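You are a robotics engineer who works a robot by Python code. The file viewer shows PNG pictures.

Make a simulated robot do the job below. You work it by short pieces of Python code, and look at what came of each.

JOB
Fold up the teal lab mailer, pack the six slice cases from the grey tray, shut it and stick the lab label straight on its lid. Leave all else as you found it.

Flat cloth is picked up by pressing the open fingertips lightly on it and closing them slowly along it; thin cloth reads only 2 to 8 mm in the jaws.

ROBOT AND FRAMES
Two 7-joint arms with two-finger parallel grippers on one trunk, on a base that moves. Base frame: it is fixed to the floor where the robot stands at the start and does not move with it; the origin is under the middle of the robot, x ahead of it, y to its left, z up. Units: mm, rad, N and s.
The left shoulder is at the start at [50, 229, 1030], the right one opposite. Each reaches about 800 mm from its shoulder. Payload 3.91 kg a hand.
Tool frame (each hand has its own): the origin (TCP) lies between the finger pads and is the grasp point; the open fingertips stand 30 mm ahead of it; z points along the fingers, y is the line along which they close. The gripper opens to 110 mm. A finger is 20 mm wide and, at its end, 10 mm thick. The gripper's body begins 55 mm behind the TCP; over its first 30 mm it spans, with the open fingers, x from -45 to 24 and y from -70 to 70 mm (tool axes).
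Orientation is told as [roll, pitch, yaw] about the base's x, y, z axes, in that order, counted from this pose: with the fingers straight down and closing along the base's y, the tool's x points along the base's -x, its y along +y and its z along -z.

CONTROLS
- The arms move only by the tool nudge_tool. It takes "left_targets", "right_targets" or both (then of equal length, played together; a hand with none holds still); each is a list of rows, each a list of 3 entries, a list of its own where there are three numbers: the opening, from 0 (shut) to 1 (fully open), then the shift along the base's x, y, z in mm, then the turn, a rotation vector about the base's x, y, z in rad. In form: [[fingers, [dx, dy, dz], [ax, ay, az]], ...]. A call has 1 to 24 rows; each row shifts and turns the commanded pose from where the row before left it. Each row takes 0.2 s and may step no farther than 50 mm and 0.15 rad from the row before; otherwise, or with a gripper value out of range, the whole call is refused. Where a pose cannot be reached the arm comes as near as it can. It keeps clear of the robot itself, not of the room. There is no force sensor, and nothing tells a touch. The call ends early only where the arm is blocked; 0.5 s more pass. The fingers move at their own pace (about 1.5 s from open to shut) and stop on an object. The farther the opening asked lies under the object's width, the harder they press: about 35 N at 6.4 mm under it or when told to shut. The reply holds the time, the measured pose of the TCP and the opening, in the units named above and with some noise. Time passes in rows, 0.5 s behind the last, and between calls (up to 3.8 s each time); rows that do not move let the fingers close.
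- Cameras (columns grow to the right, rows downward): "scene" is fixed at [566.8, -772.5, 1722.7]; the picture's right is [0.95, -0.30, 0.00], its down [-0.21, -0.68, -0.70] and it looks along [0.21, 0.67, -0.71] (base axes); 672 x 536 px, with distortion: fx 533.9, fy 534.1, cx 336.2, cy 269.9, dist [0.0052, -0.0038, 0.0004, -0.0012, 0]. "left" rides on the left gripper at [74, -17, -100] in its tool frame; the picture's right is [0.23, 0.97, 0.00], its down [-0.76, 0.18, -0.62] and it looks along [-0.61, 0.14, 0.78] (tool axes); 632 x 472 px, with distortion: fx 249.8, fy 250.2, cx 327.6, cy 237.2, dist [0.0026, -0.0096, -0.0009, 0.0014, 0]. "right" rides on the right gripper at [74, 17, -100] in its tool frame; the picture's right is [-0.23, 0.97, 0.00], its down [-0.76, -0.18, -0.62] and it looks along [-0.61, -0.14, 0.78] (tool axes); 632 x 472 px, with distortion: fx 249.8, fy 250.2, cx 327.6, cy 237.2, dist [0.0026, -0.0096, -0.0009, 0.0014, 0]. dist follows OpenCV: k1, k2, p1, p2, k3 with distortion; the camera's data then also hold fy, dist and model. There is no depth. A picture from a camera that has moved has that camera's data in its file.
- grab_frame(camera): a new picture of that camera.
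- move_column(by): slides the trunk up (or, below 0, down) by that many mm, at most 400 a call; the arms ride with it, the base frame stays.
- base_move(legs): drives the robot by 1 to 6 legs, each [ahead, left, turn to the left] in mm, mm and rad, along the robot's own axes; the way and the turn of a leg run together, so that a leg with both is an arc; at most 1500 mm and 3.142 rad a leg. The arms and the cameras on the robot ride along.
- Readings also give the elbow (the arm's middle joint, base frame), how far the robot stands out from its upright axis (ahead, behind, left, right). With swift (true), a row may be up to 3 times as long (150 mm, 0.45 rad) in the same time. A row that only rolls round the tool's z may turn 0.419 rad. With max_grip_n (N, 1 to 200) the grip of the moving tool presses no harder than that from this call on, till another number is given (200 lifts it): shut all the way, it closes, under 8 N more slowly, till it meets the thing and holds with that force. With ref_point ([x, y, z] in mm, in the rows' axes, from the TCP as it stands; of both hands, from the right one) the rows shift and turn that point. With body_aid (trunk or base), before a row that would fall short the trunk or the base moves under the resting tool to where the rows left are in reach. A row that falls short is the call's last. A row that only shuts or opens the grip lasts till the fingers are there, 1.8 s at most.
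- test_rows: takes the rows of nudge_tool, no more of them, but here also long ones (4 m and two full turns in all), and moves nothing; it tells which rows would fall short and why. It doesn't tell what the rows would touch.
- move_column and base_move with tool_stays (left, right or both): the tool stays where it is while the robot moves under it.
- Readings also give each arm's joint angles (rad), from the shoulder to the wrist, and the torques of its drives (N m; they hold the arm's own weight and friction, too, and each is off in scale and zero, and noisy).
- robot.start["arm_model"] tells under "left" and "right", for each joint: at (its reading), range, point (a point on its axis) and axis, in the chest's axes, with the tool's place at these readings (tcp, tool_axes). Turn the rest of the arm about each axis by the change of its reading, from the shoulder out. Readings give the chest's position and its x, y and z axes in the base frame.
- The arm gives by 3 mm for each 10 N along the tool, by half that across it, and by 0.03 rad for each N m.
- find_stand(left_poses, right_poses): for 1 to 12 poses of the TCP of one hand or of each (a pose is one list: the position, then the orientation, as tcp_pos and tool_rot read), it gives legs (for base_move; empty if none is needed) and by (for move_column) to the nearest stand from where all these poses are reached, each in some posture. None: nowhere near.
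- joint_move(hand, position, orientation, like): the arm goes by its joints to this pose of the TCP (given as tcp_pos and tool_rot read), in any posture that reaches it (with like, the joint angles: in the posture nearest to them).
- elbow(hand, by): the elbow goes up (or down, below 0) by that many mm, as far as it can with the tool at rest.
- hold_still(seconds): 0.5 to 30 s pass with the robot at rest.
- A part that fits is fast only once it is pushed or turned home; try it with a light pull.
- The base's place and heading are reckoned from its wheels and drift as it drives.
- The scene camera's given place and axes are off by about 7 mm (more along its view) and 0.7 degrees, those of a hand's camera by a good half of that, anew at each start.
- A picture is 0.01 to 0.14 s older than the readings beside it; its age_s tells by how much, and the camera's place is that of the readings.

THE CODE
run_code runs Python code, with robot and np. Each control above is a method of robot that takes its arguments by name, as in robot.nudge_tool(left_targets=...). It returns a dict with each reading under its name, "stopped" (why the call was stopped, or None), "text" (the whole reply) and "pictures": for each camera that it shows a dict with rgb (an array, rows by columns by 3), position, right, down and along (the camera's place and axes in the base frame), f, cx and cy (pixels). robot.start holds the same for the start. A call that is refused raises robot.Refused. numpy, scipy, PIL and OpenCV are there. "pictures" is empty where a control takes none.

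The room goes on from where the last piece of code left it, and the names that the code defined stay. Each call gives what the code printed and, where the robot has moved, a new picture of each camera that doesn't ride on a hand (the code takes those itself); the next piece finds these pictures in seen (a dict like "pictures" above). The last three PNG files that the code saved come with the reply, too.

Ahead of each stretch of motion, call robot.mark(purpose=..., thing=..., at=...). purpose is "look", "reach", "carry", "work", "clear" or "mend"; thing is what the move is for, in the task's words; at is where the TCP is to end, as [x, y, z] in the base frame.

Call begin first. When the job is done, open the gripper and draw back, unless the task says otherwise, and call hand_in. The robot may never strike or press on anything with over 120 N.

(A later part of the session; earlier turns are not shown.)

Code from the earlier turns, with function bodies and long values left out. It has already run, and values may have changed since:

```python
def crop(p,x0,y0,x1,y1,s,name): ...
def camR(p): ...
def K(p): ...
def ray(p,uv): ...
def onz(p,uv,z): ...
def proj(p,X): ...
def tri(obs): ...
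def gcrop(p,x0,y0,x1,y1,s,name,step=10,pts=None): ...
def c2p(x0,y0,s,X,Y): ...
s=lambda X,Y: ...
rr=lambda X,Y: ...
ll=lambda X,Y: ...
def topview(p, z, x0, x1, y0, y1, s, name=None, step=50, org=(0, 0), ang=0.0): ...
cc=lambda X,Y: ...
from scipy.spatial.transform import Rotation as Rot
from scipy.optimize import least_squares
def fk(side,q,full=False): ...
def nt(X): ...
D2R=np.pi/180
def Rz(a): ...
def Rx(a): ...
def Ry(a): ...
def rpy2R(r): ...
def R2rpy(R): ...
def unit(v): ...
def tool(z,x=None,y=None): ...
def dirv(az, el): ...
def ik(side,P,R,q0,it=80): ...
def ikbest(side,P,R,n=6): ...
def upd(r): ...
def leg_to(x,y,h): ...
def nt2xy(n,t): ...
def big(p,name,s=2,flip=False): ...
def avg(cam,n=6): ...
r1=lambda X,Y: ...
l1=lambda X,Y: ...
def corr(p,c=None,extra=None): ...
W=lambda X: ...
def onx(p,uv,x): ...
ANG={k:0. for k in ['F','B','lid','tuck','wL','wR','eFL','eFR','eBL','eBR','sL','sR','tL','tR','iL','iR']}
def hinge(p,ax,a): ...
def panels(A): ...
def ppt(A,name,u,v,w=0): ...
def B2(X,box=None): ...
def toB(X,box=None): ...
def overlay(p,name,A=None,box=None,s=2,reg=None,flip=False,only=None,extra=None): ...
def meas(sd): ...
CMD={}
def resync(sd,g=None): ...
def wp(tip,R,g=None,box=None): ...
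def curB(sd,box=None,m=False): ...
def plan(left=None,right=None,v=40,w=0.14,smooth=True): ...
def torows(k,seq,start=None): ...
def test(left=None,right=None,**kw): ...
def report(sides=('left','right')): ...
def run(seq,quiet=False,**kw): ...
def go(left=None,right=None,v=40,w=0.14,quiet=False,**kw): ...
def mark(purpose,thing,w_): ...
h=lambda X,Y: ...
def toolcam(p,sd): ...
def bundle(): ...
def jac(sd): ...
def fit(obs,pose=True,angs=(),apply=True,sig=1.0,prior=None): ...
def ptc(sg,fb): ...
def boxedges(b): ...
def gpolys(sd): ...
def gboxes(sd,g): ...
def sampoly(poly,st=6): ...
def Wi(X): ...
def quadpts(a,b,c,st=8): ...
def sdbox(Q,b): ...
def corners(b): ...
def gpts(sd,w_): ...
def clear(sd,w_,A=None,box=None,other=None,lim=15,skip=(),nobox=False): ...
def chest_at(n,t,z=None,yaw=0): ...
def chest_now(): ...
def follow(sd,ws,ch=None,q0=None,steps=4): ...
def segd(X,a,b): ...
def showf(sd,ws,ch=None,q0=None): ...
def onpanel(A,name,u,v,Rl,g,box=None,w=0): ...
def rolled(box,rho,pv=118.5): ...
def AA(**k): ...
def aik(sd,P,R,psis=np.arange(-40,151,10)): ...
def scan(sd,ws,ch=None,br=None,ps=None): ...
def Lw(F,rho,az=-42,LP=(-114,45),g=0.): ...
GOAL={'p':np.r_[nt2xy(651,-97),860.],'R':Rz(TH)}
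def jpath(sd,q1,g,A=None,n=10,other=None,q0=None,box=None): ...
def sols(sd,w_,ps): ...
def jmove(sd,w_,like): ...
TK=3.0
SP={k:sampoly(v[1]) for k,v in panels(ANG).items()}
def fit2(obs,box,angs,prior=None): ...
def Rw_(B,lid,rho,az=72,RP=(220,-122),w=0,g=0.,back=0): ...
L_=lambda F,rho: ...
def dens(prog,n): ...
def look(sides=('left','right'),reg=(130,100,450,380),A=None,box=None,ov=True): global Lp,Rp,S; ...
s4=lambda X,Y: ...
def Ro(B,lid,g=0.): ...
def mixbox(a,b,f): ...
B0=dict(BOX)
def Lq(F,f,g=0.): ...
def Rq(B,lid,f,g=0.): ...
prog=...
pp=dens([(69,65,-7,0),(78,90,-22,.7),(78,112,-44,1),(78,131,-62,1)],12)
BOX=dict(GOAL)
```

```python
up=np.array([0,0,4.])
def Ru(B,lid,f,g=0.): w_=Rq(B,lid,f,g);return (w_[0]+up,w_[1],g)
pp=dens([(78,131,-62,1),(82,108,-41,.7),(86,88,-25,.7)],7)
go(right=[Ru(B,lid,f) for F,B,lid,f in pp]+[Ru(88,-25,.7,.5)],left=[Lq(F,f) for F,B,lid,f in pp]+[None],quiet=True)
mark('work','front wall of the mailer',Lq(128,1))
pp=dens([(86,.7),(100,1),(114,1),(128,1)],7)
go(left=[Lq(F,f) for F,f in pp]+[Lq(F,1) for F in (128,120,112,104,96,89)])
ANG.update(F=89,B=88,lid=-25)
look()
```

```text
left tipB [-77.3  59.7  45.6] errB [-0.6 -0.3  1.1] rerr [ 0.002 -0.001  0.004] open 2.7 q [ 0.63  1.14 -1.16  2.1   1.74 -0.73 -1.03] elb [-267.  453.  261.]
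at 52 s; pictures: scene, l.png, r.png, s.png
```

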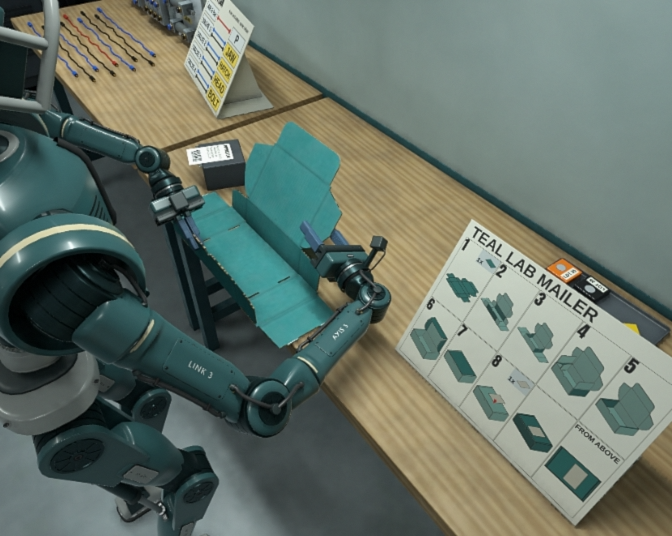

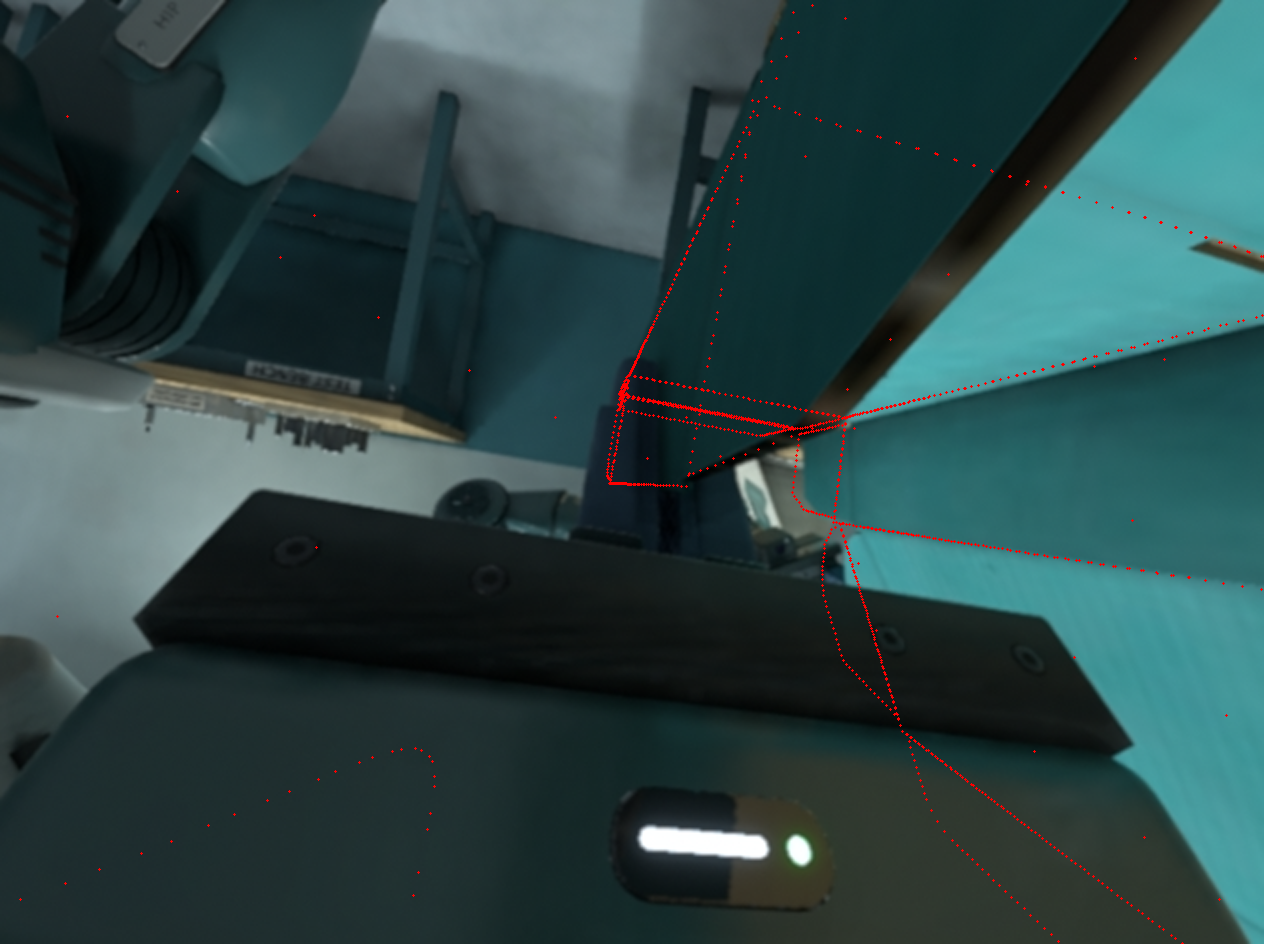

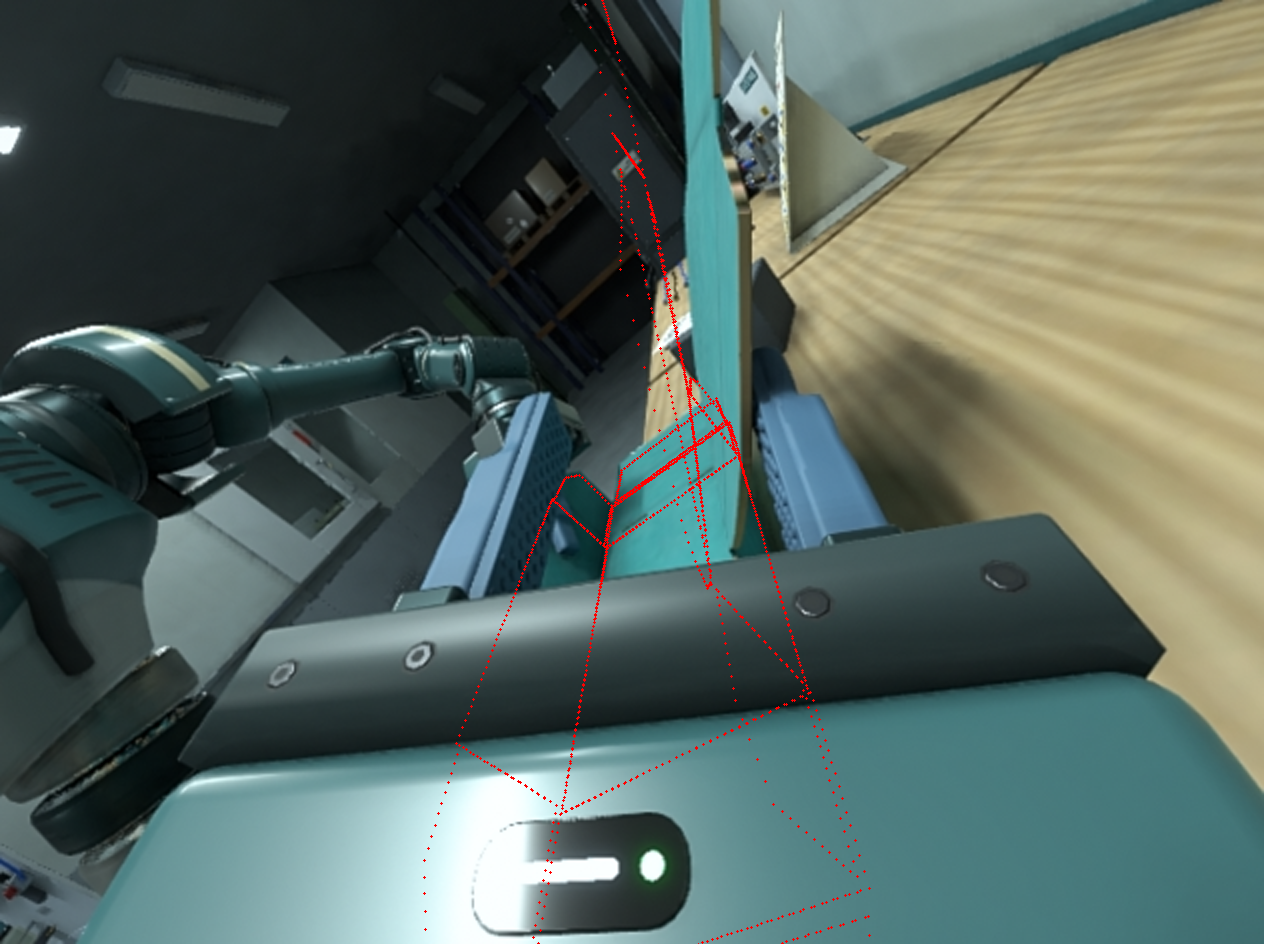

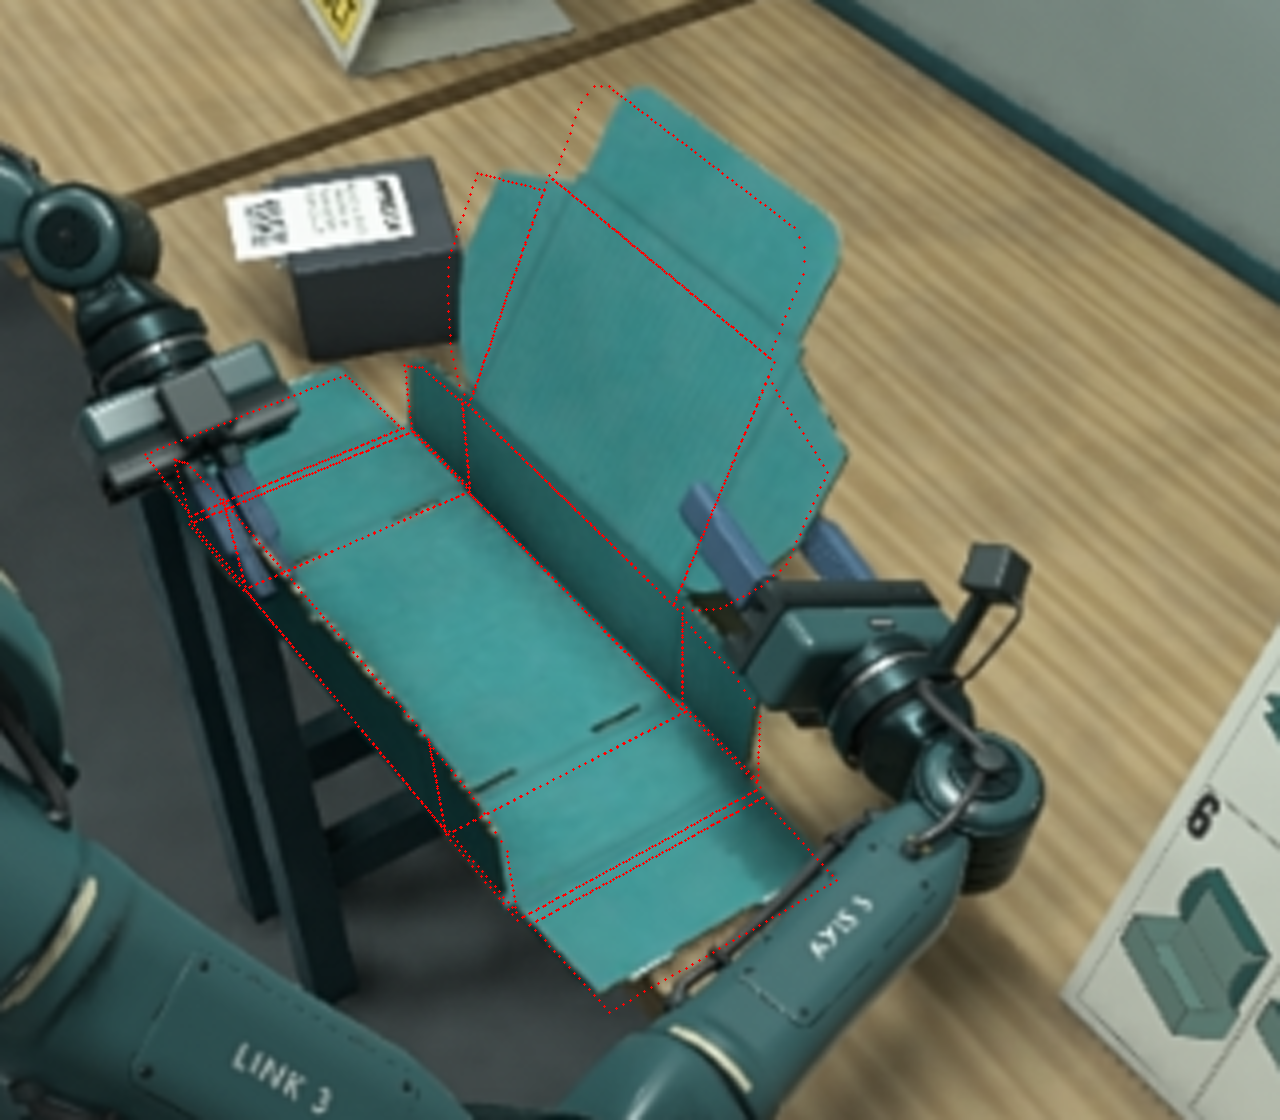

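```python
def fit6(obs,angs=(),prior=None,apply=False):
    pcs={id(o[0]):corr(o[0]) for o in obs}
    def un(x):
        b={'p':BOX['p']+BOX['R']@x[:3],'R':BOX['R']@Rot.from_rotvec(x[3:6]*D2R).as_matrix()};A=dict(ANG);A.update(dict(zip(angs,x[6:])));return b,A
    def res(x):
        b,A=un(x);P_=panels(A);o=[]
        for p,nm,uv,px in obs:
            X=(P_[nm][0]@np.array([uv[0],uv[1],TK/2+(uv[2] if len(uv)>2 else 0),1]))[:3];o+=list(proj(pcs[id(p)],B2(X,b))[0]-px)
        return np.r_[o,x[:6]*[.01,.01,.1,.01,.01,.01],[(x[6+i]-ANG[k])/((prior or {}).get(k,100)) for i,k in enumerate(angs)]]
    so=least_squares(res,np.r_[np.zeros(6),[ANG[k] for k in angs]],loss='soft_l1');b,A=un(so.x)
    print(so.fun[:2*len(obs)].reshape(-1,2).round(1).tolist());print('d',so.x[:6].round(1),{k:round(A[k],1) for k in angs})
    if apply: ANG.update(A)
    return b,A
b6,A6=fit6([(S,*ptc('L','B'),s4(432,511)),(S,*ptc('R','B'),s4(616,718)),(S,'floor',(-24.5,-112.3,1.5),s4(516,772)),(S,'iL',(70.7,266,1.5),s4(342,366)),(S,'iR',(-70.7,-266,1.5),s4(598,991)),
 (S,'wL',(270,170),s4(499,176)),(S,'eBL',(130,188.5),s4(415,360)),(S,'wR',(270,-170),s4(848,452)),(S,'lid',(292,106),s4(577,181)),(S,'B',(149,110),s4(475,398)),(S,'lid',(295,-105),s4(803,345)),
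 (Rp,'wR',(270,-170),h(745,210)),(Rp,'lid',(293,-105),h(720,103)),(Rp,'eFL',(-129,188.5),h(583,474)),(Lp,'floor',(24.5,112.3,1.5),h(1198,246)),(Lp,'B',(149,-112),h(845,525))],angs=['B','lid','F','sL','sR','wR'],prior={'sL':2,'sR':2,'wR':3,'F':4})
overlay(S,'s.png',A6,b6,s=4,reg=(130,100,450,380));
```

```text
[[-2.7, 0.2], [0.9, 0.8], [0.6, -0.1], [0.9, 0.2], [0.1, 0.3], [3.0, -1.0], [-1.6, -0.4], [1.7, 1.5], [2.0, 1.2], [-0.9, -1.0], [0.1, 2.5], [-0.2, -0.9], [-0.3, 6.6], [-0.5, -0.9], [-0.0, -0.4], [1.0, 2.6]]
d [ 0.9  5.5  1.7 -0.9 -0.6 -0.5] {'B': np.float64(83.3), 'lid': np.float64(-31.5), 'F': np.float64(88.4), 'sL': np.float64(2.0), 'sR': np.float64(1.2), 'wR': np.float64(0.0)}
at 52 s; pictures: s.png
```

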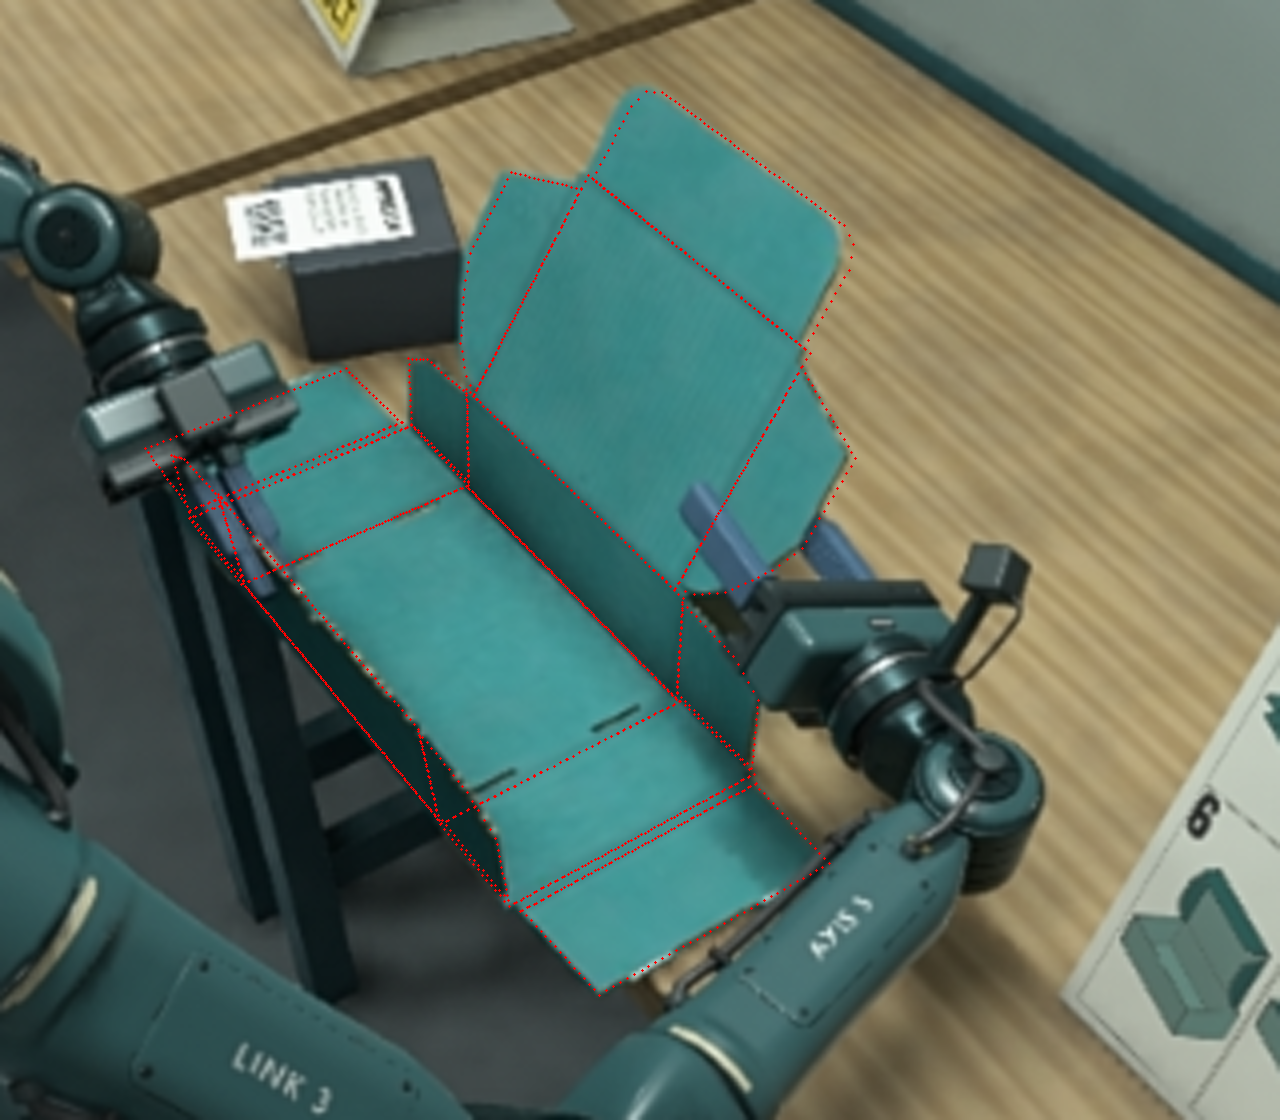

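```python
ANG.update(B=84,lid=-31,F=89,sL=1,sR=0,wR=0)
BOX={'p':np.r_[b6['p'][:2],859.3],'R':Rz(np.arctan2(b6['R'][1,0],b6['R'][0,0]))}
def carry(w_,a,b):
    R=b['R']@a['R'].T;return (b['p']+R@(w_[0]-a['p']),R@w_[1],w_[2])
Lhold=carry(tuple(CMD['left']),b6,BOX);Lhold=(Lhold[0]-[0,0,0.7],Lhold[1],0.)
def contact(sd,A,name,u,v,R,g,fing=None,gap=0.,box=None,side=-1):
    "tip near panel point (u,v); slide along the panel's outer normal till a finger just touches it"
    T=panels(A)[name][0];X=(SP[name]@T.T)[:,:3];n=T[:3,2]*side;p0=(T@np.array([u,v,TK/2,1]))[:3]
    G=gboxes(sd,g);off=np.zeros(3) if fing is None else R[:,1]*(55*g+5)*(1 if fing=='+' else -1)
    bs=[b for k,b in G.items() if k[0] in 'fF' and (fing is None or k[1]==fing)]
    def dist(s_):
        tip=p0+n*s_-off;Q=(X-(tip-30*R[:,2]))@R;return min(sdbox(Q,b).min() for b in bs)-TK/2-gap
    s_=90.
    for i in range(60):
        d=dist(s_)
        if d<0.15: break
        s_-=max(d*.8,.15)
    return wp(p0+n*s_-off,R,g,box)
def side_tool(sg,el,az=90): return tool(dirv(-sg*az,el),x=[-1,0,0])   # sg=+1 left hand / side, -1 right
def ear_path(sd,name,angs,el=48,r=50,zc=20,gap0=8):
    sg=1 if sd=='left' else -1;u=(76+zc) if name[1]=='B' else -(76+zc);out=[]
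    for i,a in enumerate(angs):
        A=AA(**{name:a});out.append((contact(sd,A,name,u,sg*(116+r),side_tool(sg,el),0.,gap=gap0 if i==0 else 0),A))
    return out
eb=ear_path('right','eBR',[0,15,30,45,60,75,90,105,118,130])
for w_,A in eb: print(toB(w_[0]+30*w_[1][:,2]).round(0),clear('right',w_,A,other=Lhold,lim=14))
ANGs=dict(ANG);ANG['eBR']=92
ef=ear_path('right','eFR',[0,15,30,45,60,75,90,105,118,130])
for w_,A in ef: print(toB(w_[0]+30*w_[1][:,2]).round(0),clear('right',w_,A,other=Lhold,lim=14))
ANG.update(ANGs)
print(curB('right'))
scan('right',[eb[0][0],eb[-1][0],ef[0][0],ef[-1][0]],br=1);
```

```text
[ 104. -166.   19.] {'wR': (14, 'body'), 'eBR': (10, 'F+'), 'table': (11, 'f-')}
[  78. -168.   21.] {'eBR': (2, 'F+'), 'sR': (13, 'f-'), 'table': (14, 'f-')}
[  65. -166.   23.] {'eBR': (2, 'f+')}
[  53. -161.   24.] {'eBR': (2, 'f+')}
[  41. -151.   25.] {'eBR': (2, 'f+')}
[  33. -140.   26.] {'eBR': (2, 'f+')}
[  28. -125.   27.] {'eBR': (2, 'f+')}
[  28. -112.   27.] {'eBR': (2, 'f+')}
[  29. -103.   27.] {'eBR': (2, 'f+')}
[ 33. -93.  26.] {'eBR': (2, 'f+')}
[ -99. -166.   21.] {'eFR': (10, 'F-')}
[ -75. -167.   22.] {'eFR': (2, 'f+'), 'sR': (13, 'f-')}
[ -62. -166.   22.] {'eFR': (2, 'f+'), 'sR': (14, 'f-')}
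[ -50. -160.   22.] {'eFR': (2, 'f+'), 'sR': (14, 'f-')}
[ -38. -150.   22.] {'eFR': (2, 'f+'), 'sR': (14, 'f-')}
[ -31. -139.   22.] {'eFR': (2, 'f+')}
[ -26. -124.   22.] {'eFR': (2, 'f+')}
[ -26. -111.   22.] {'eFR': (2, 'f+')}
[ -27. -102.   22.] {'eFR': (2, 'f+')}
[-30. -93.  22.] {'eFR': (2, 'f+')}
(array([ 110.54035709, -130.87691607,  148.84504578]), array([[ 0.44424037,  0.89089109,  0.09467604],
       [-0.18082217, -0.01434179,  0.98341123],
       [ 0.87747013, -0.4539905 ,  0.15472166]]))
r L499  | ps 0..130 @60 m0.27 [ 0.8  0.6 -0.9  1.4 -1.5  1.2 -2.7] card 86
r L433  | ps -10..120 @50 m0.56 [ 0.6  0.5 -0.8  1.7 -1.8  1.3 -2.4] card 184
r L321  | ps 0..120 @50 m0.35 [ 0.   0.8 -0.4  2.2 -1.9  1.3 -2.5] card 246
r L379  | ps -10..130 @50 m0.58 [ 0.4  0.6 -0.7  1.9 -1.9  1.2 -2.3] card 224
at 52 s; pictures: none, as the robot has not moved
```

```python
def pathclear(sd,ws,A=None,other=None,lim=15,skip=(),start=None,box=None,nobox=False):
    old=CMD[sd]
    if start is not None: CMD[sd]=list(start)
    seq=plan(**{sd:ws},v=15,w=.1)[sd];g0=CMD[sd][2];CMD[sd]=old;out={}
    for i,w_ in enumerate(seq):
        for g in {w_[2],g0 if i<8 else w_[2]}:
            for k,v in clear(sd,(w_[0],w_[1],g),A,box,other=other,lim=lim,skip=skip,nobox=nobox).items():
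                if v[0]<out.get(k,(1e9,))[0]: out[k]=(v[0],v[1],'%d/%d'%(i,len(seq)))
    return out
p,R,g=CMD['right'];r1_=(p-62*R[:,2]+BOX['R']@[4,0,-3],R,.5)
r2_=wp([108,-212,95],tool(dirv(88,32),x=[-1,0,.45]),0.)
r3_=wp([106,-190,48],side_tool(-1,48),0.)
eb=ear_path('right','eBR',[0,15,30,45,60,75,90,105,118,128]);ebw=[x[0] for x in eb]
print(pathclear('right',[r1_,r2_,r3_,ebw[0]],lim=20))
r=test(right=[r1_,r2_,r3_]+ebw)
if 'short' not in r['text']:
    mark('reach','back right ear of the mailer',ebw[0])
    go(right=[r1_,r2_,r3_,ebw[0]],left=[Lhold],v=[30,35,30,20],quiet=True)
    mark('work','back right ear of the mailer',ebw[-1])
    go(right=ebw[1:],v=20)
    ANG['eBR']=128;look()
```

```text
{'wR': (3, 'f+', '0/32'), 'card': (8, 'wrist', '11/32'), 'eBR': (10, 'F+', '30/32'), 'sR': (20, 'f-', '31/32'), 'table': (11, 'f-', '31/32')}
every row is in reach
right tipB [ 33.7 -96.5  26.9] errB [ 2.2 -1.9  0.6] rerr [-0.002  0.003  0.001] open 0.0 q [ 0.62  0.57 -0.84  1.7  -1.78  1.2  -2.43] elb [-191. -442.  160.]
at 60 s; pictures: scene, l.png, r.png, s.png
```

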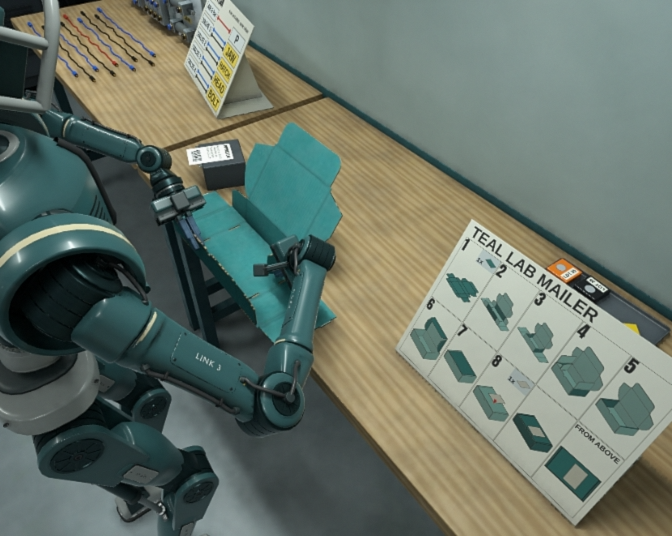

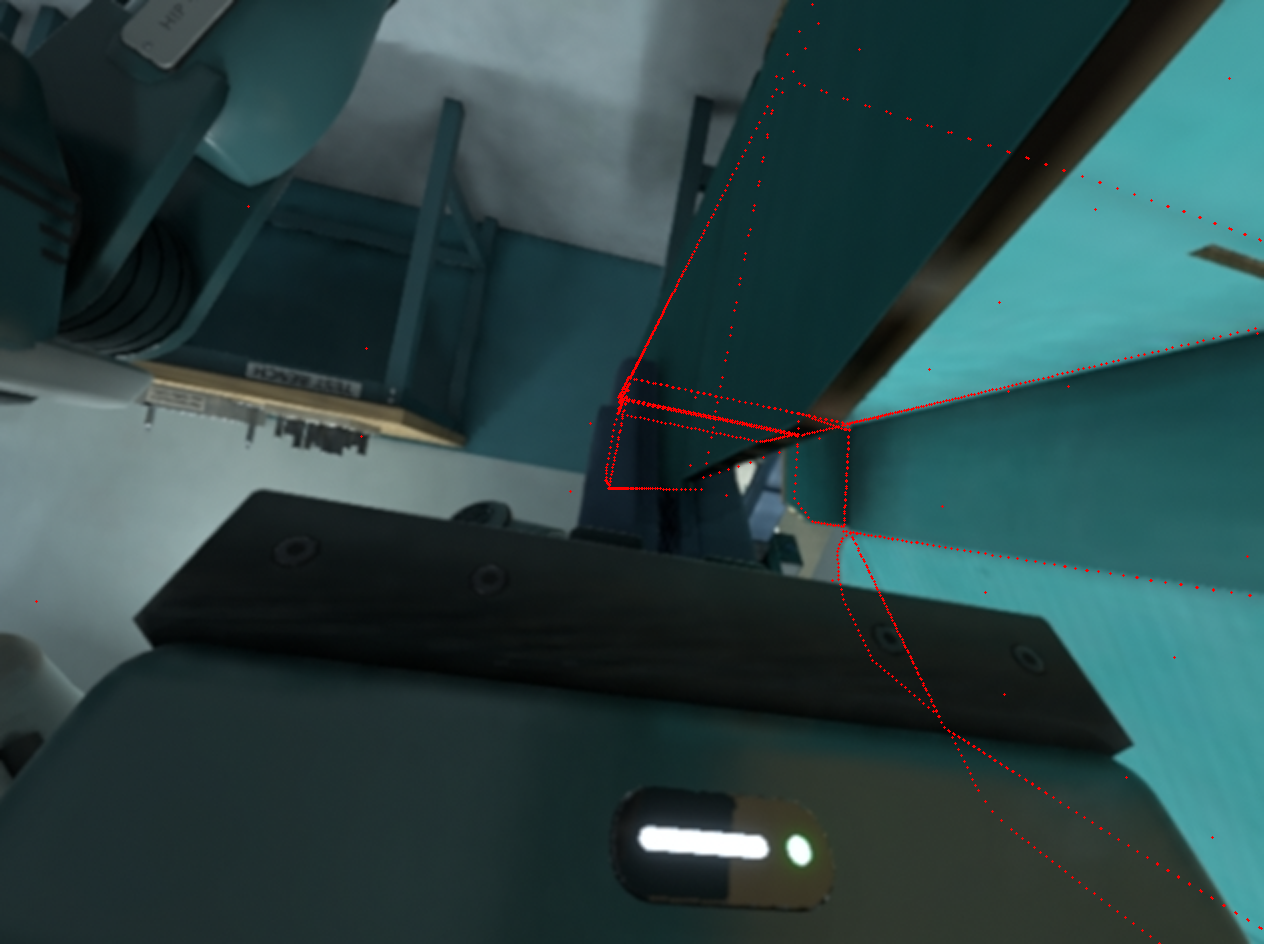

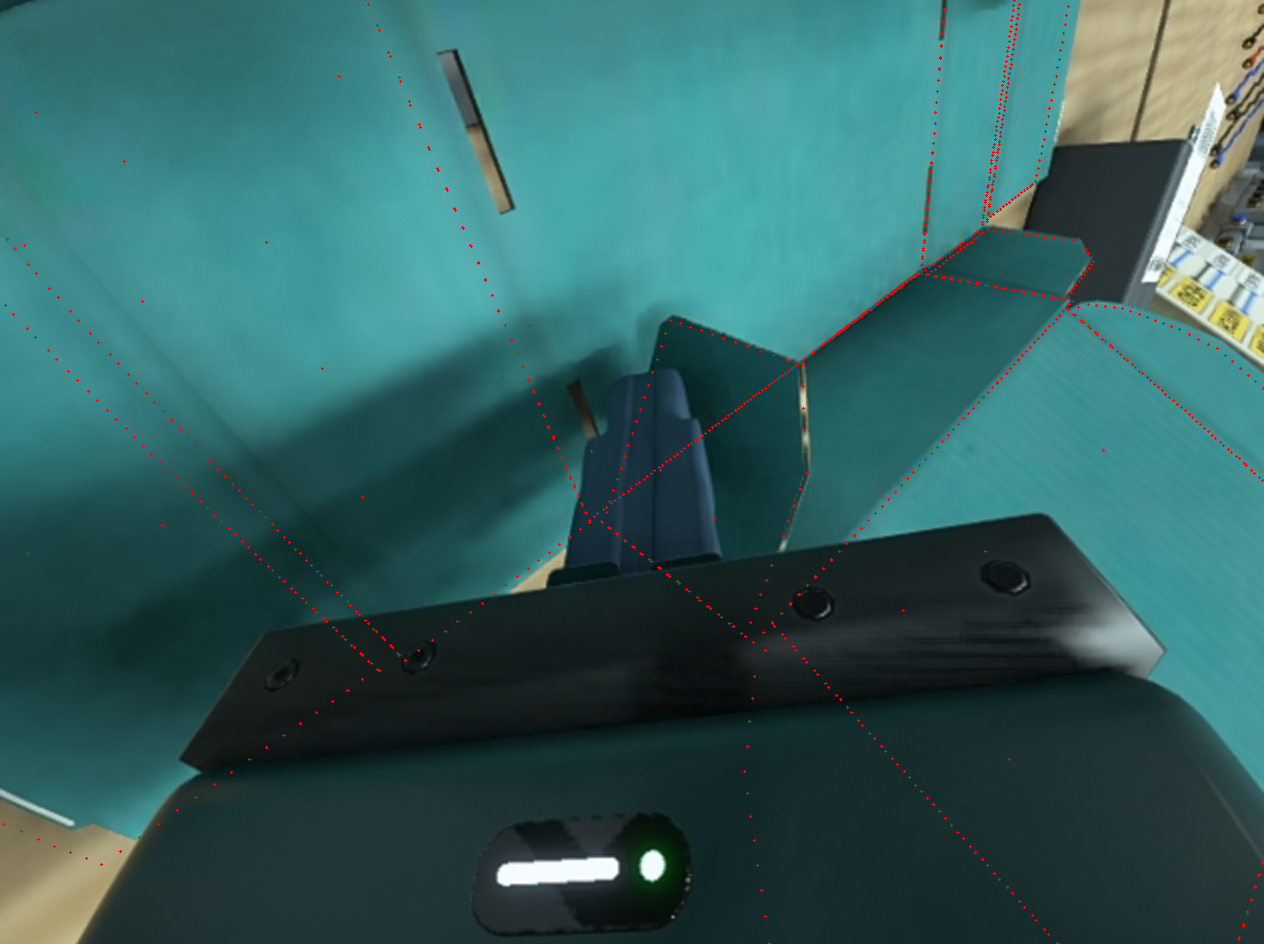

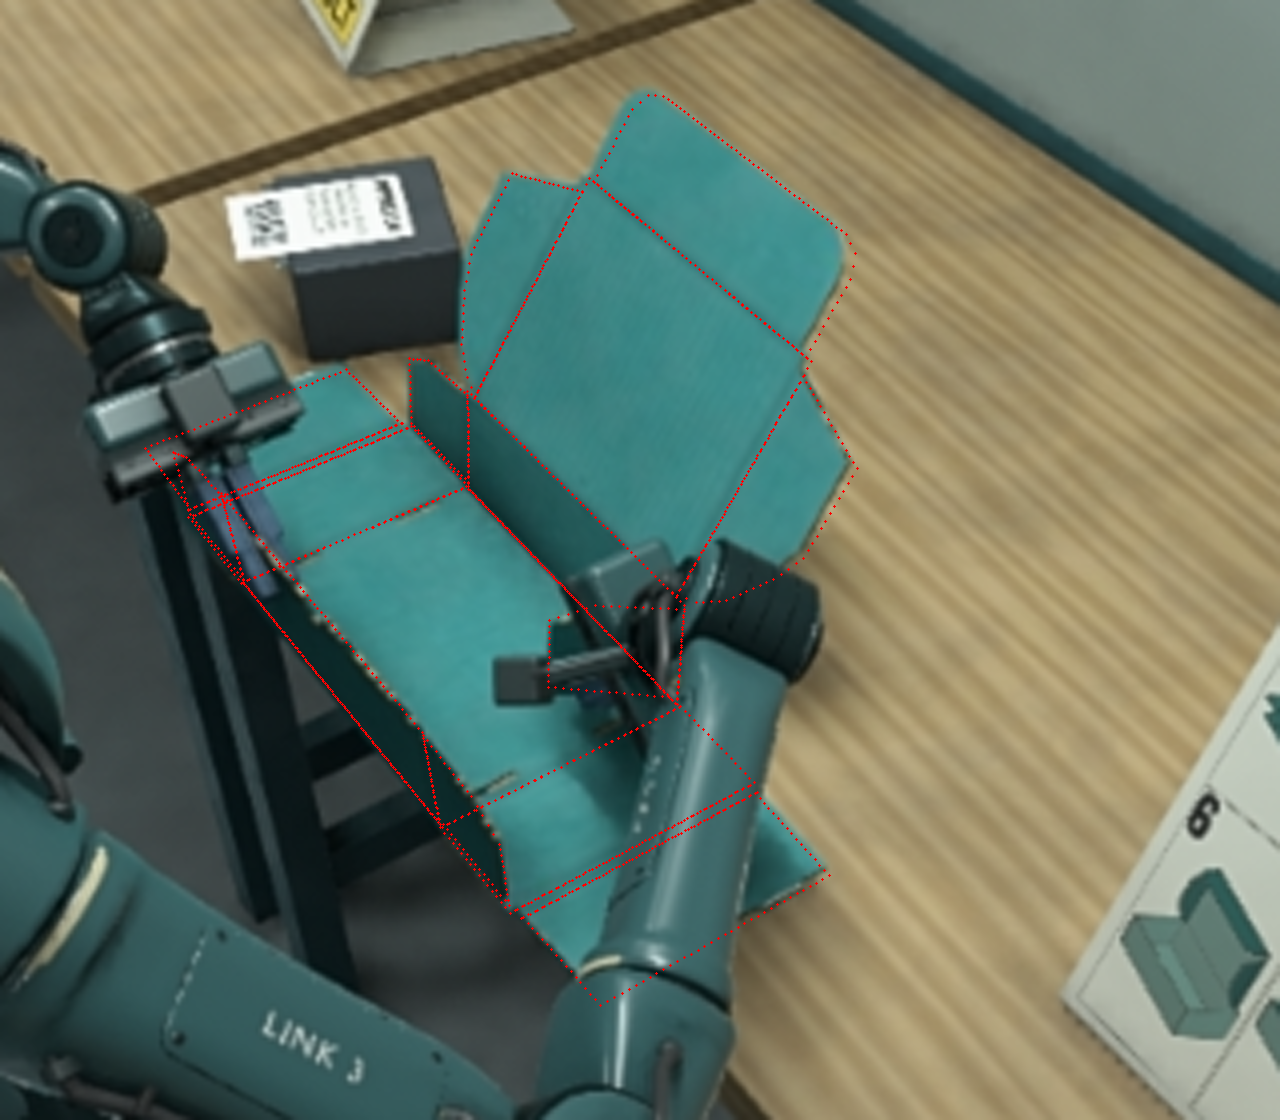

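```python
def safe(pc,lim=6,ok=()):
    bad={k:v for k,v in pc.items() if k not in ok and v[0]<(lim if k not in('card','disp','hand') else 15)}
    if bad: print('UNSAFE',bad)
    return not bad
def reach_ok(**k):
    r=test(**k);return 'short' not in r['text']
ANG['eBR']=90
T48=side_tool(-1,48)
ef=ear_path('right','eFR',[0,15,30,45,60,75,90,105,118,129]);efw=[x[0] for x in ef]
tr=[wp([20,-140,32],T48,0.),wp([-35,-200,72],T48,0.),wp([-90,-205,66],T48,0.),wp([-101,-185,40],T48,0.),efw[0]]
pc=pathclear('right',tr,other=Lhold);print(pc)
if safe(pc,ok=['eBR']) and reach_ok(right=tr+efw[1:]):
    mark('reach','front right ear of the mailer',efw[0])
    go(right=tr,v=[30,40,35,25,20],quiet=True)
    Ra=avg('right',4);overlay(Ra,'a.png')
    mark('work','front right ear of the mailer',efw[-1])
    go(right=efw[1:],v=20)
    ANG['eFR']=129;look(('right',))
```

```text
{'eBR': (-5, 'f-', '0/20'), 'eFR': (10, 'f+', '16/20')}
every row is in reach
right tipB [-30.6 -95.5  21.4] errB [-0.6 -1.6 -0.9] rerr [-0.     0.003  0.001] open 0.0 q [ 0.48  0.66 -0.84  1.93 -1.87  1.16 -2.31] elb [-230. -464.  152.]
at 65 s; pictures: scene, a.png, r.png, s.png
```

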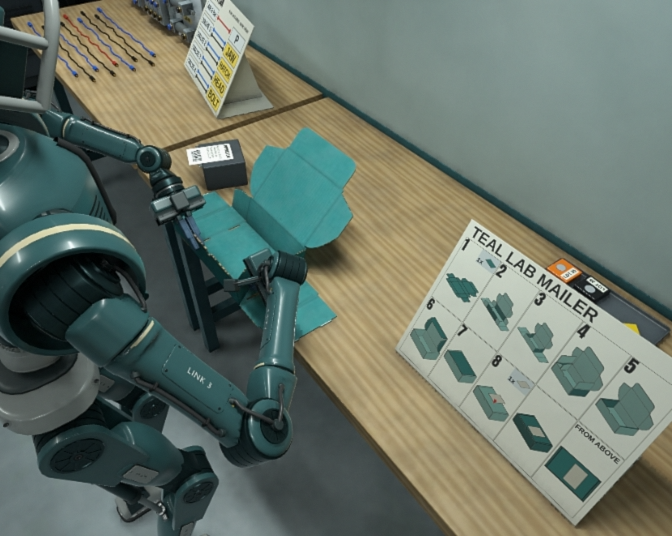

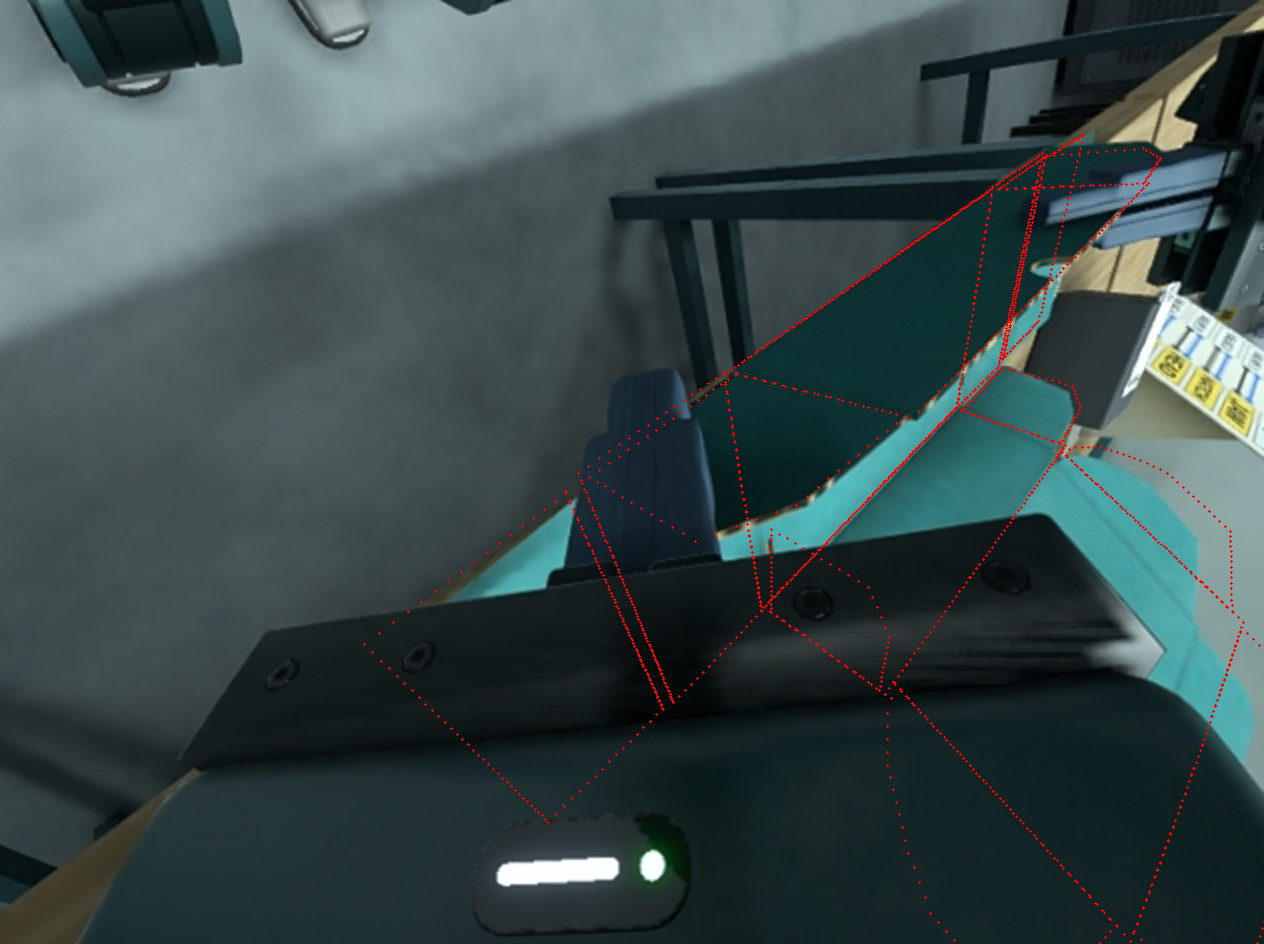

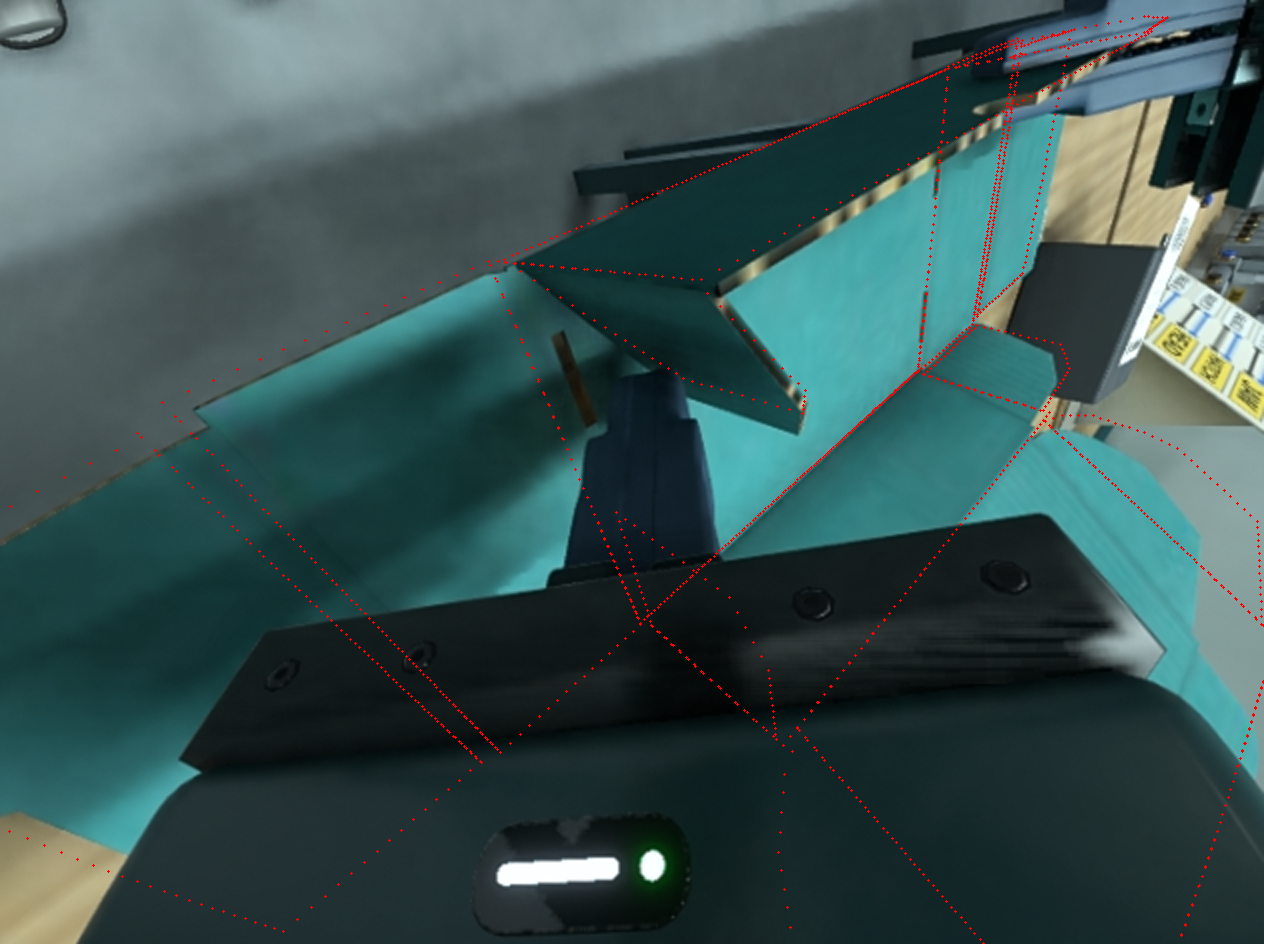

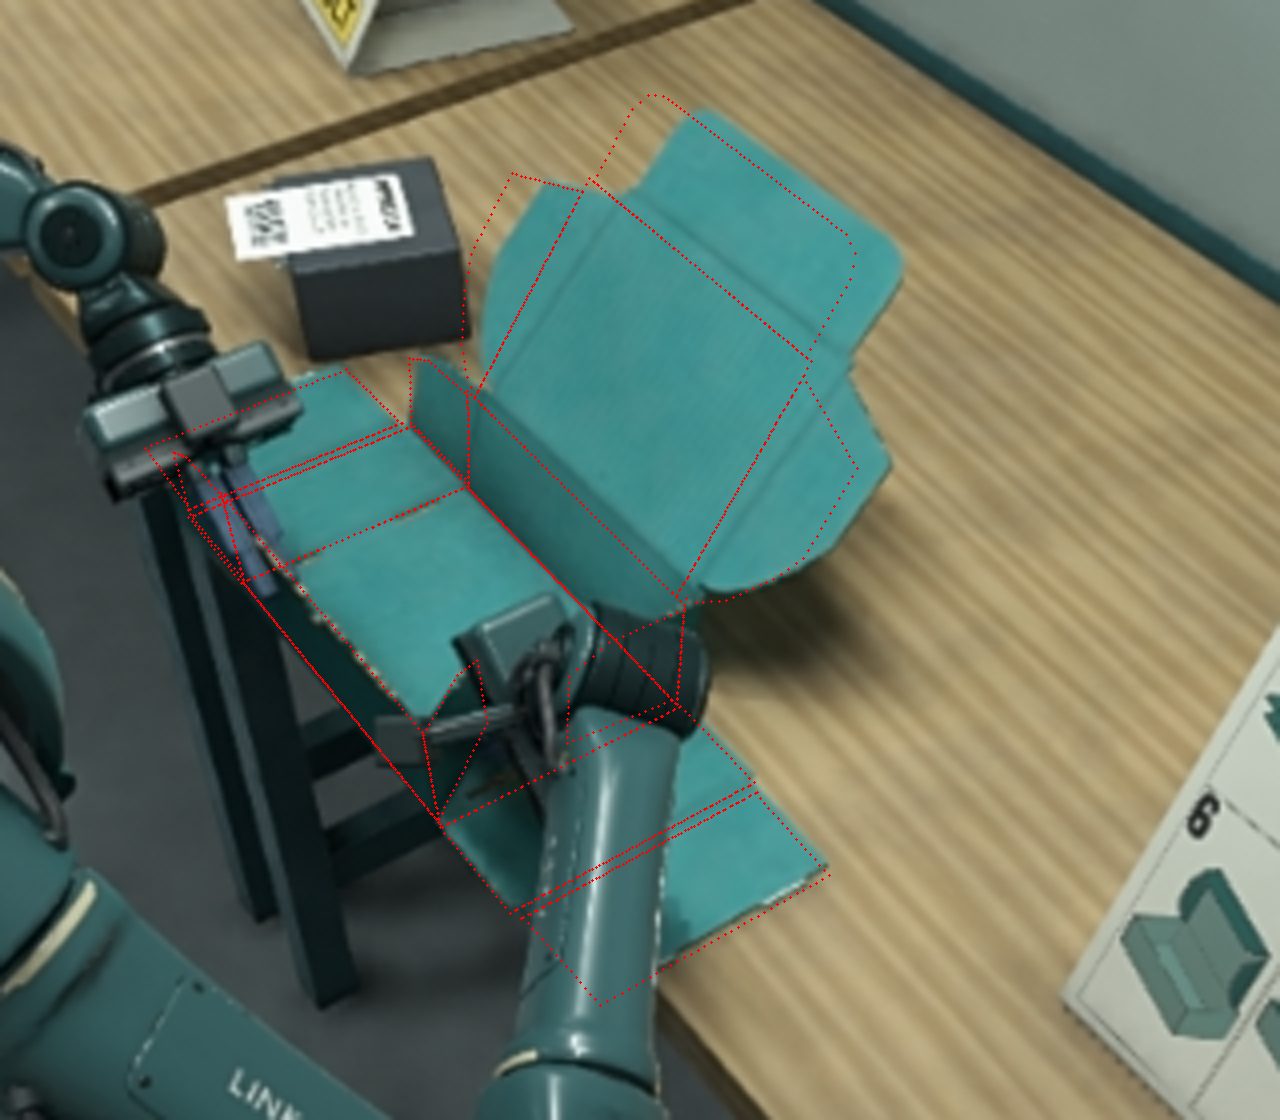

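```python
b6,A6=fit6([(S,*ptc('L','B'),s4(428,511)),(S,'iL',(70.7,266,1.5),s4(338,366)),(S,'iR',(70.7,-266,1.5),s4(825,863)),
 (S,'wL',(270,170),s4(545,182)),(S,'eBL',(130,188.5),s4(425,355)),(S,'wR',(270,-170),s4(892,463)),(S,'lid',(292,106),s4(622,194)),(S,'B',(149,110),s4(486,397)),(S,'lid',(295,-105),s4(850,362)),(S,'B',(149,-110),s4(701,587)),
 (Rp,'floor',(-56.5,-112.3,1.5),h(559,333)),(Rp,'sR',(-77,-190,1.5),h(194,410)),(Rp,'F',(-147.5,-116),h(718,292)),(Rp,'eFR',(-80,-188.5),h(799,433)),(Rp,'floor',(76,116,1.5),h(920,372)),(Rp,'wL',(270,170),h(1197,540)),(Rp,'eBL',(130,188.5),h(1052,349)),
 (Ra,'iL',(-70.7,266,1.5),h(1090,132)),(Ra,'eBL',(130,188.5),h(1071,388))],angs=['B','lid','F','sL','sR','eFR'],prior={'sL':2,'sR':3,'F':4})
overlay(Rp,'r.png',A6,b6);print(curB('left'))
```

```text
[[-2.3, -0.4], [0.7, -0.4], [1.2, 1.0], [0.6, -0.5], [-1.8, -0.3], [0.8, 0.5], [1.0, 0.6], [0.2, -2.0], [-0.7, 1.0], [-1.5, -0.0], [-1.8, 0.4], [0.4, 1.0], [0.9, -0.5], [-68.2, -1.1], [-0.0, -1.4], [0.5, -2.3], [0.9, 1.5], [-0.2, 0.1], [-2.1, 1.7]]
d [ 1.7  3.8 -0.4 -0.1  0.4  0.6] {'B': np.float64(74.9), 'lid': np.float64(-31.3), 'F': np.float64(88.7), 'sL': np.float64(1.8), 'sR': np.float64(-0.9), 'eFR': np.float64(112.3)}
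(array([-77.56631147,  53.16920769,  43.80873539]), array([[-0.00006046,  0.99994905,  0.01009459],
       [ 0.65510643,  0.00766644, -0.75549772],
       [-0.75553661,  0.00656736, -0.65507351]]))
at 65 s; pictures: r.png
```

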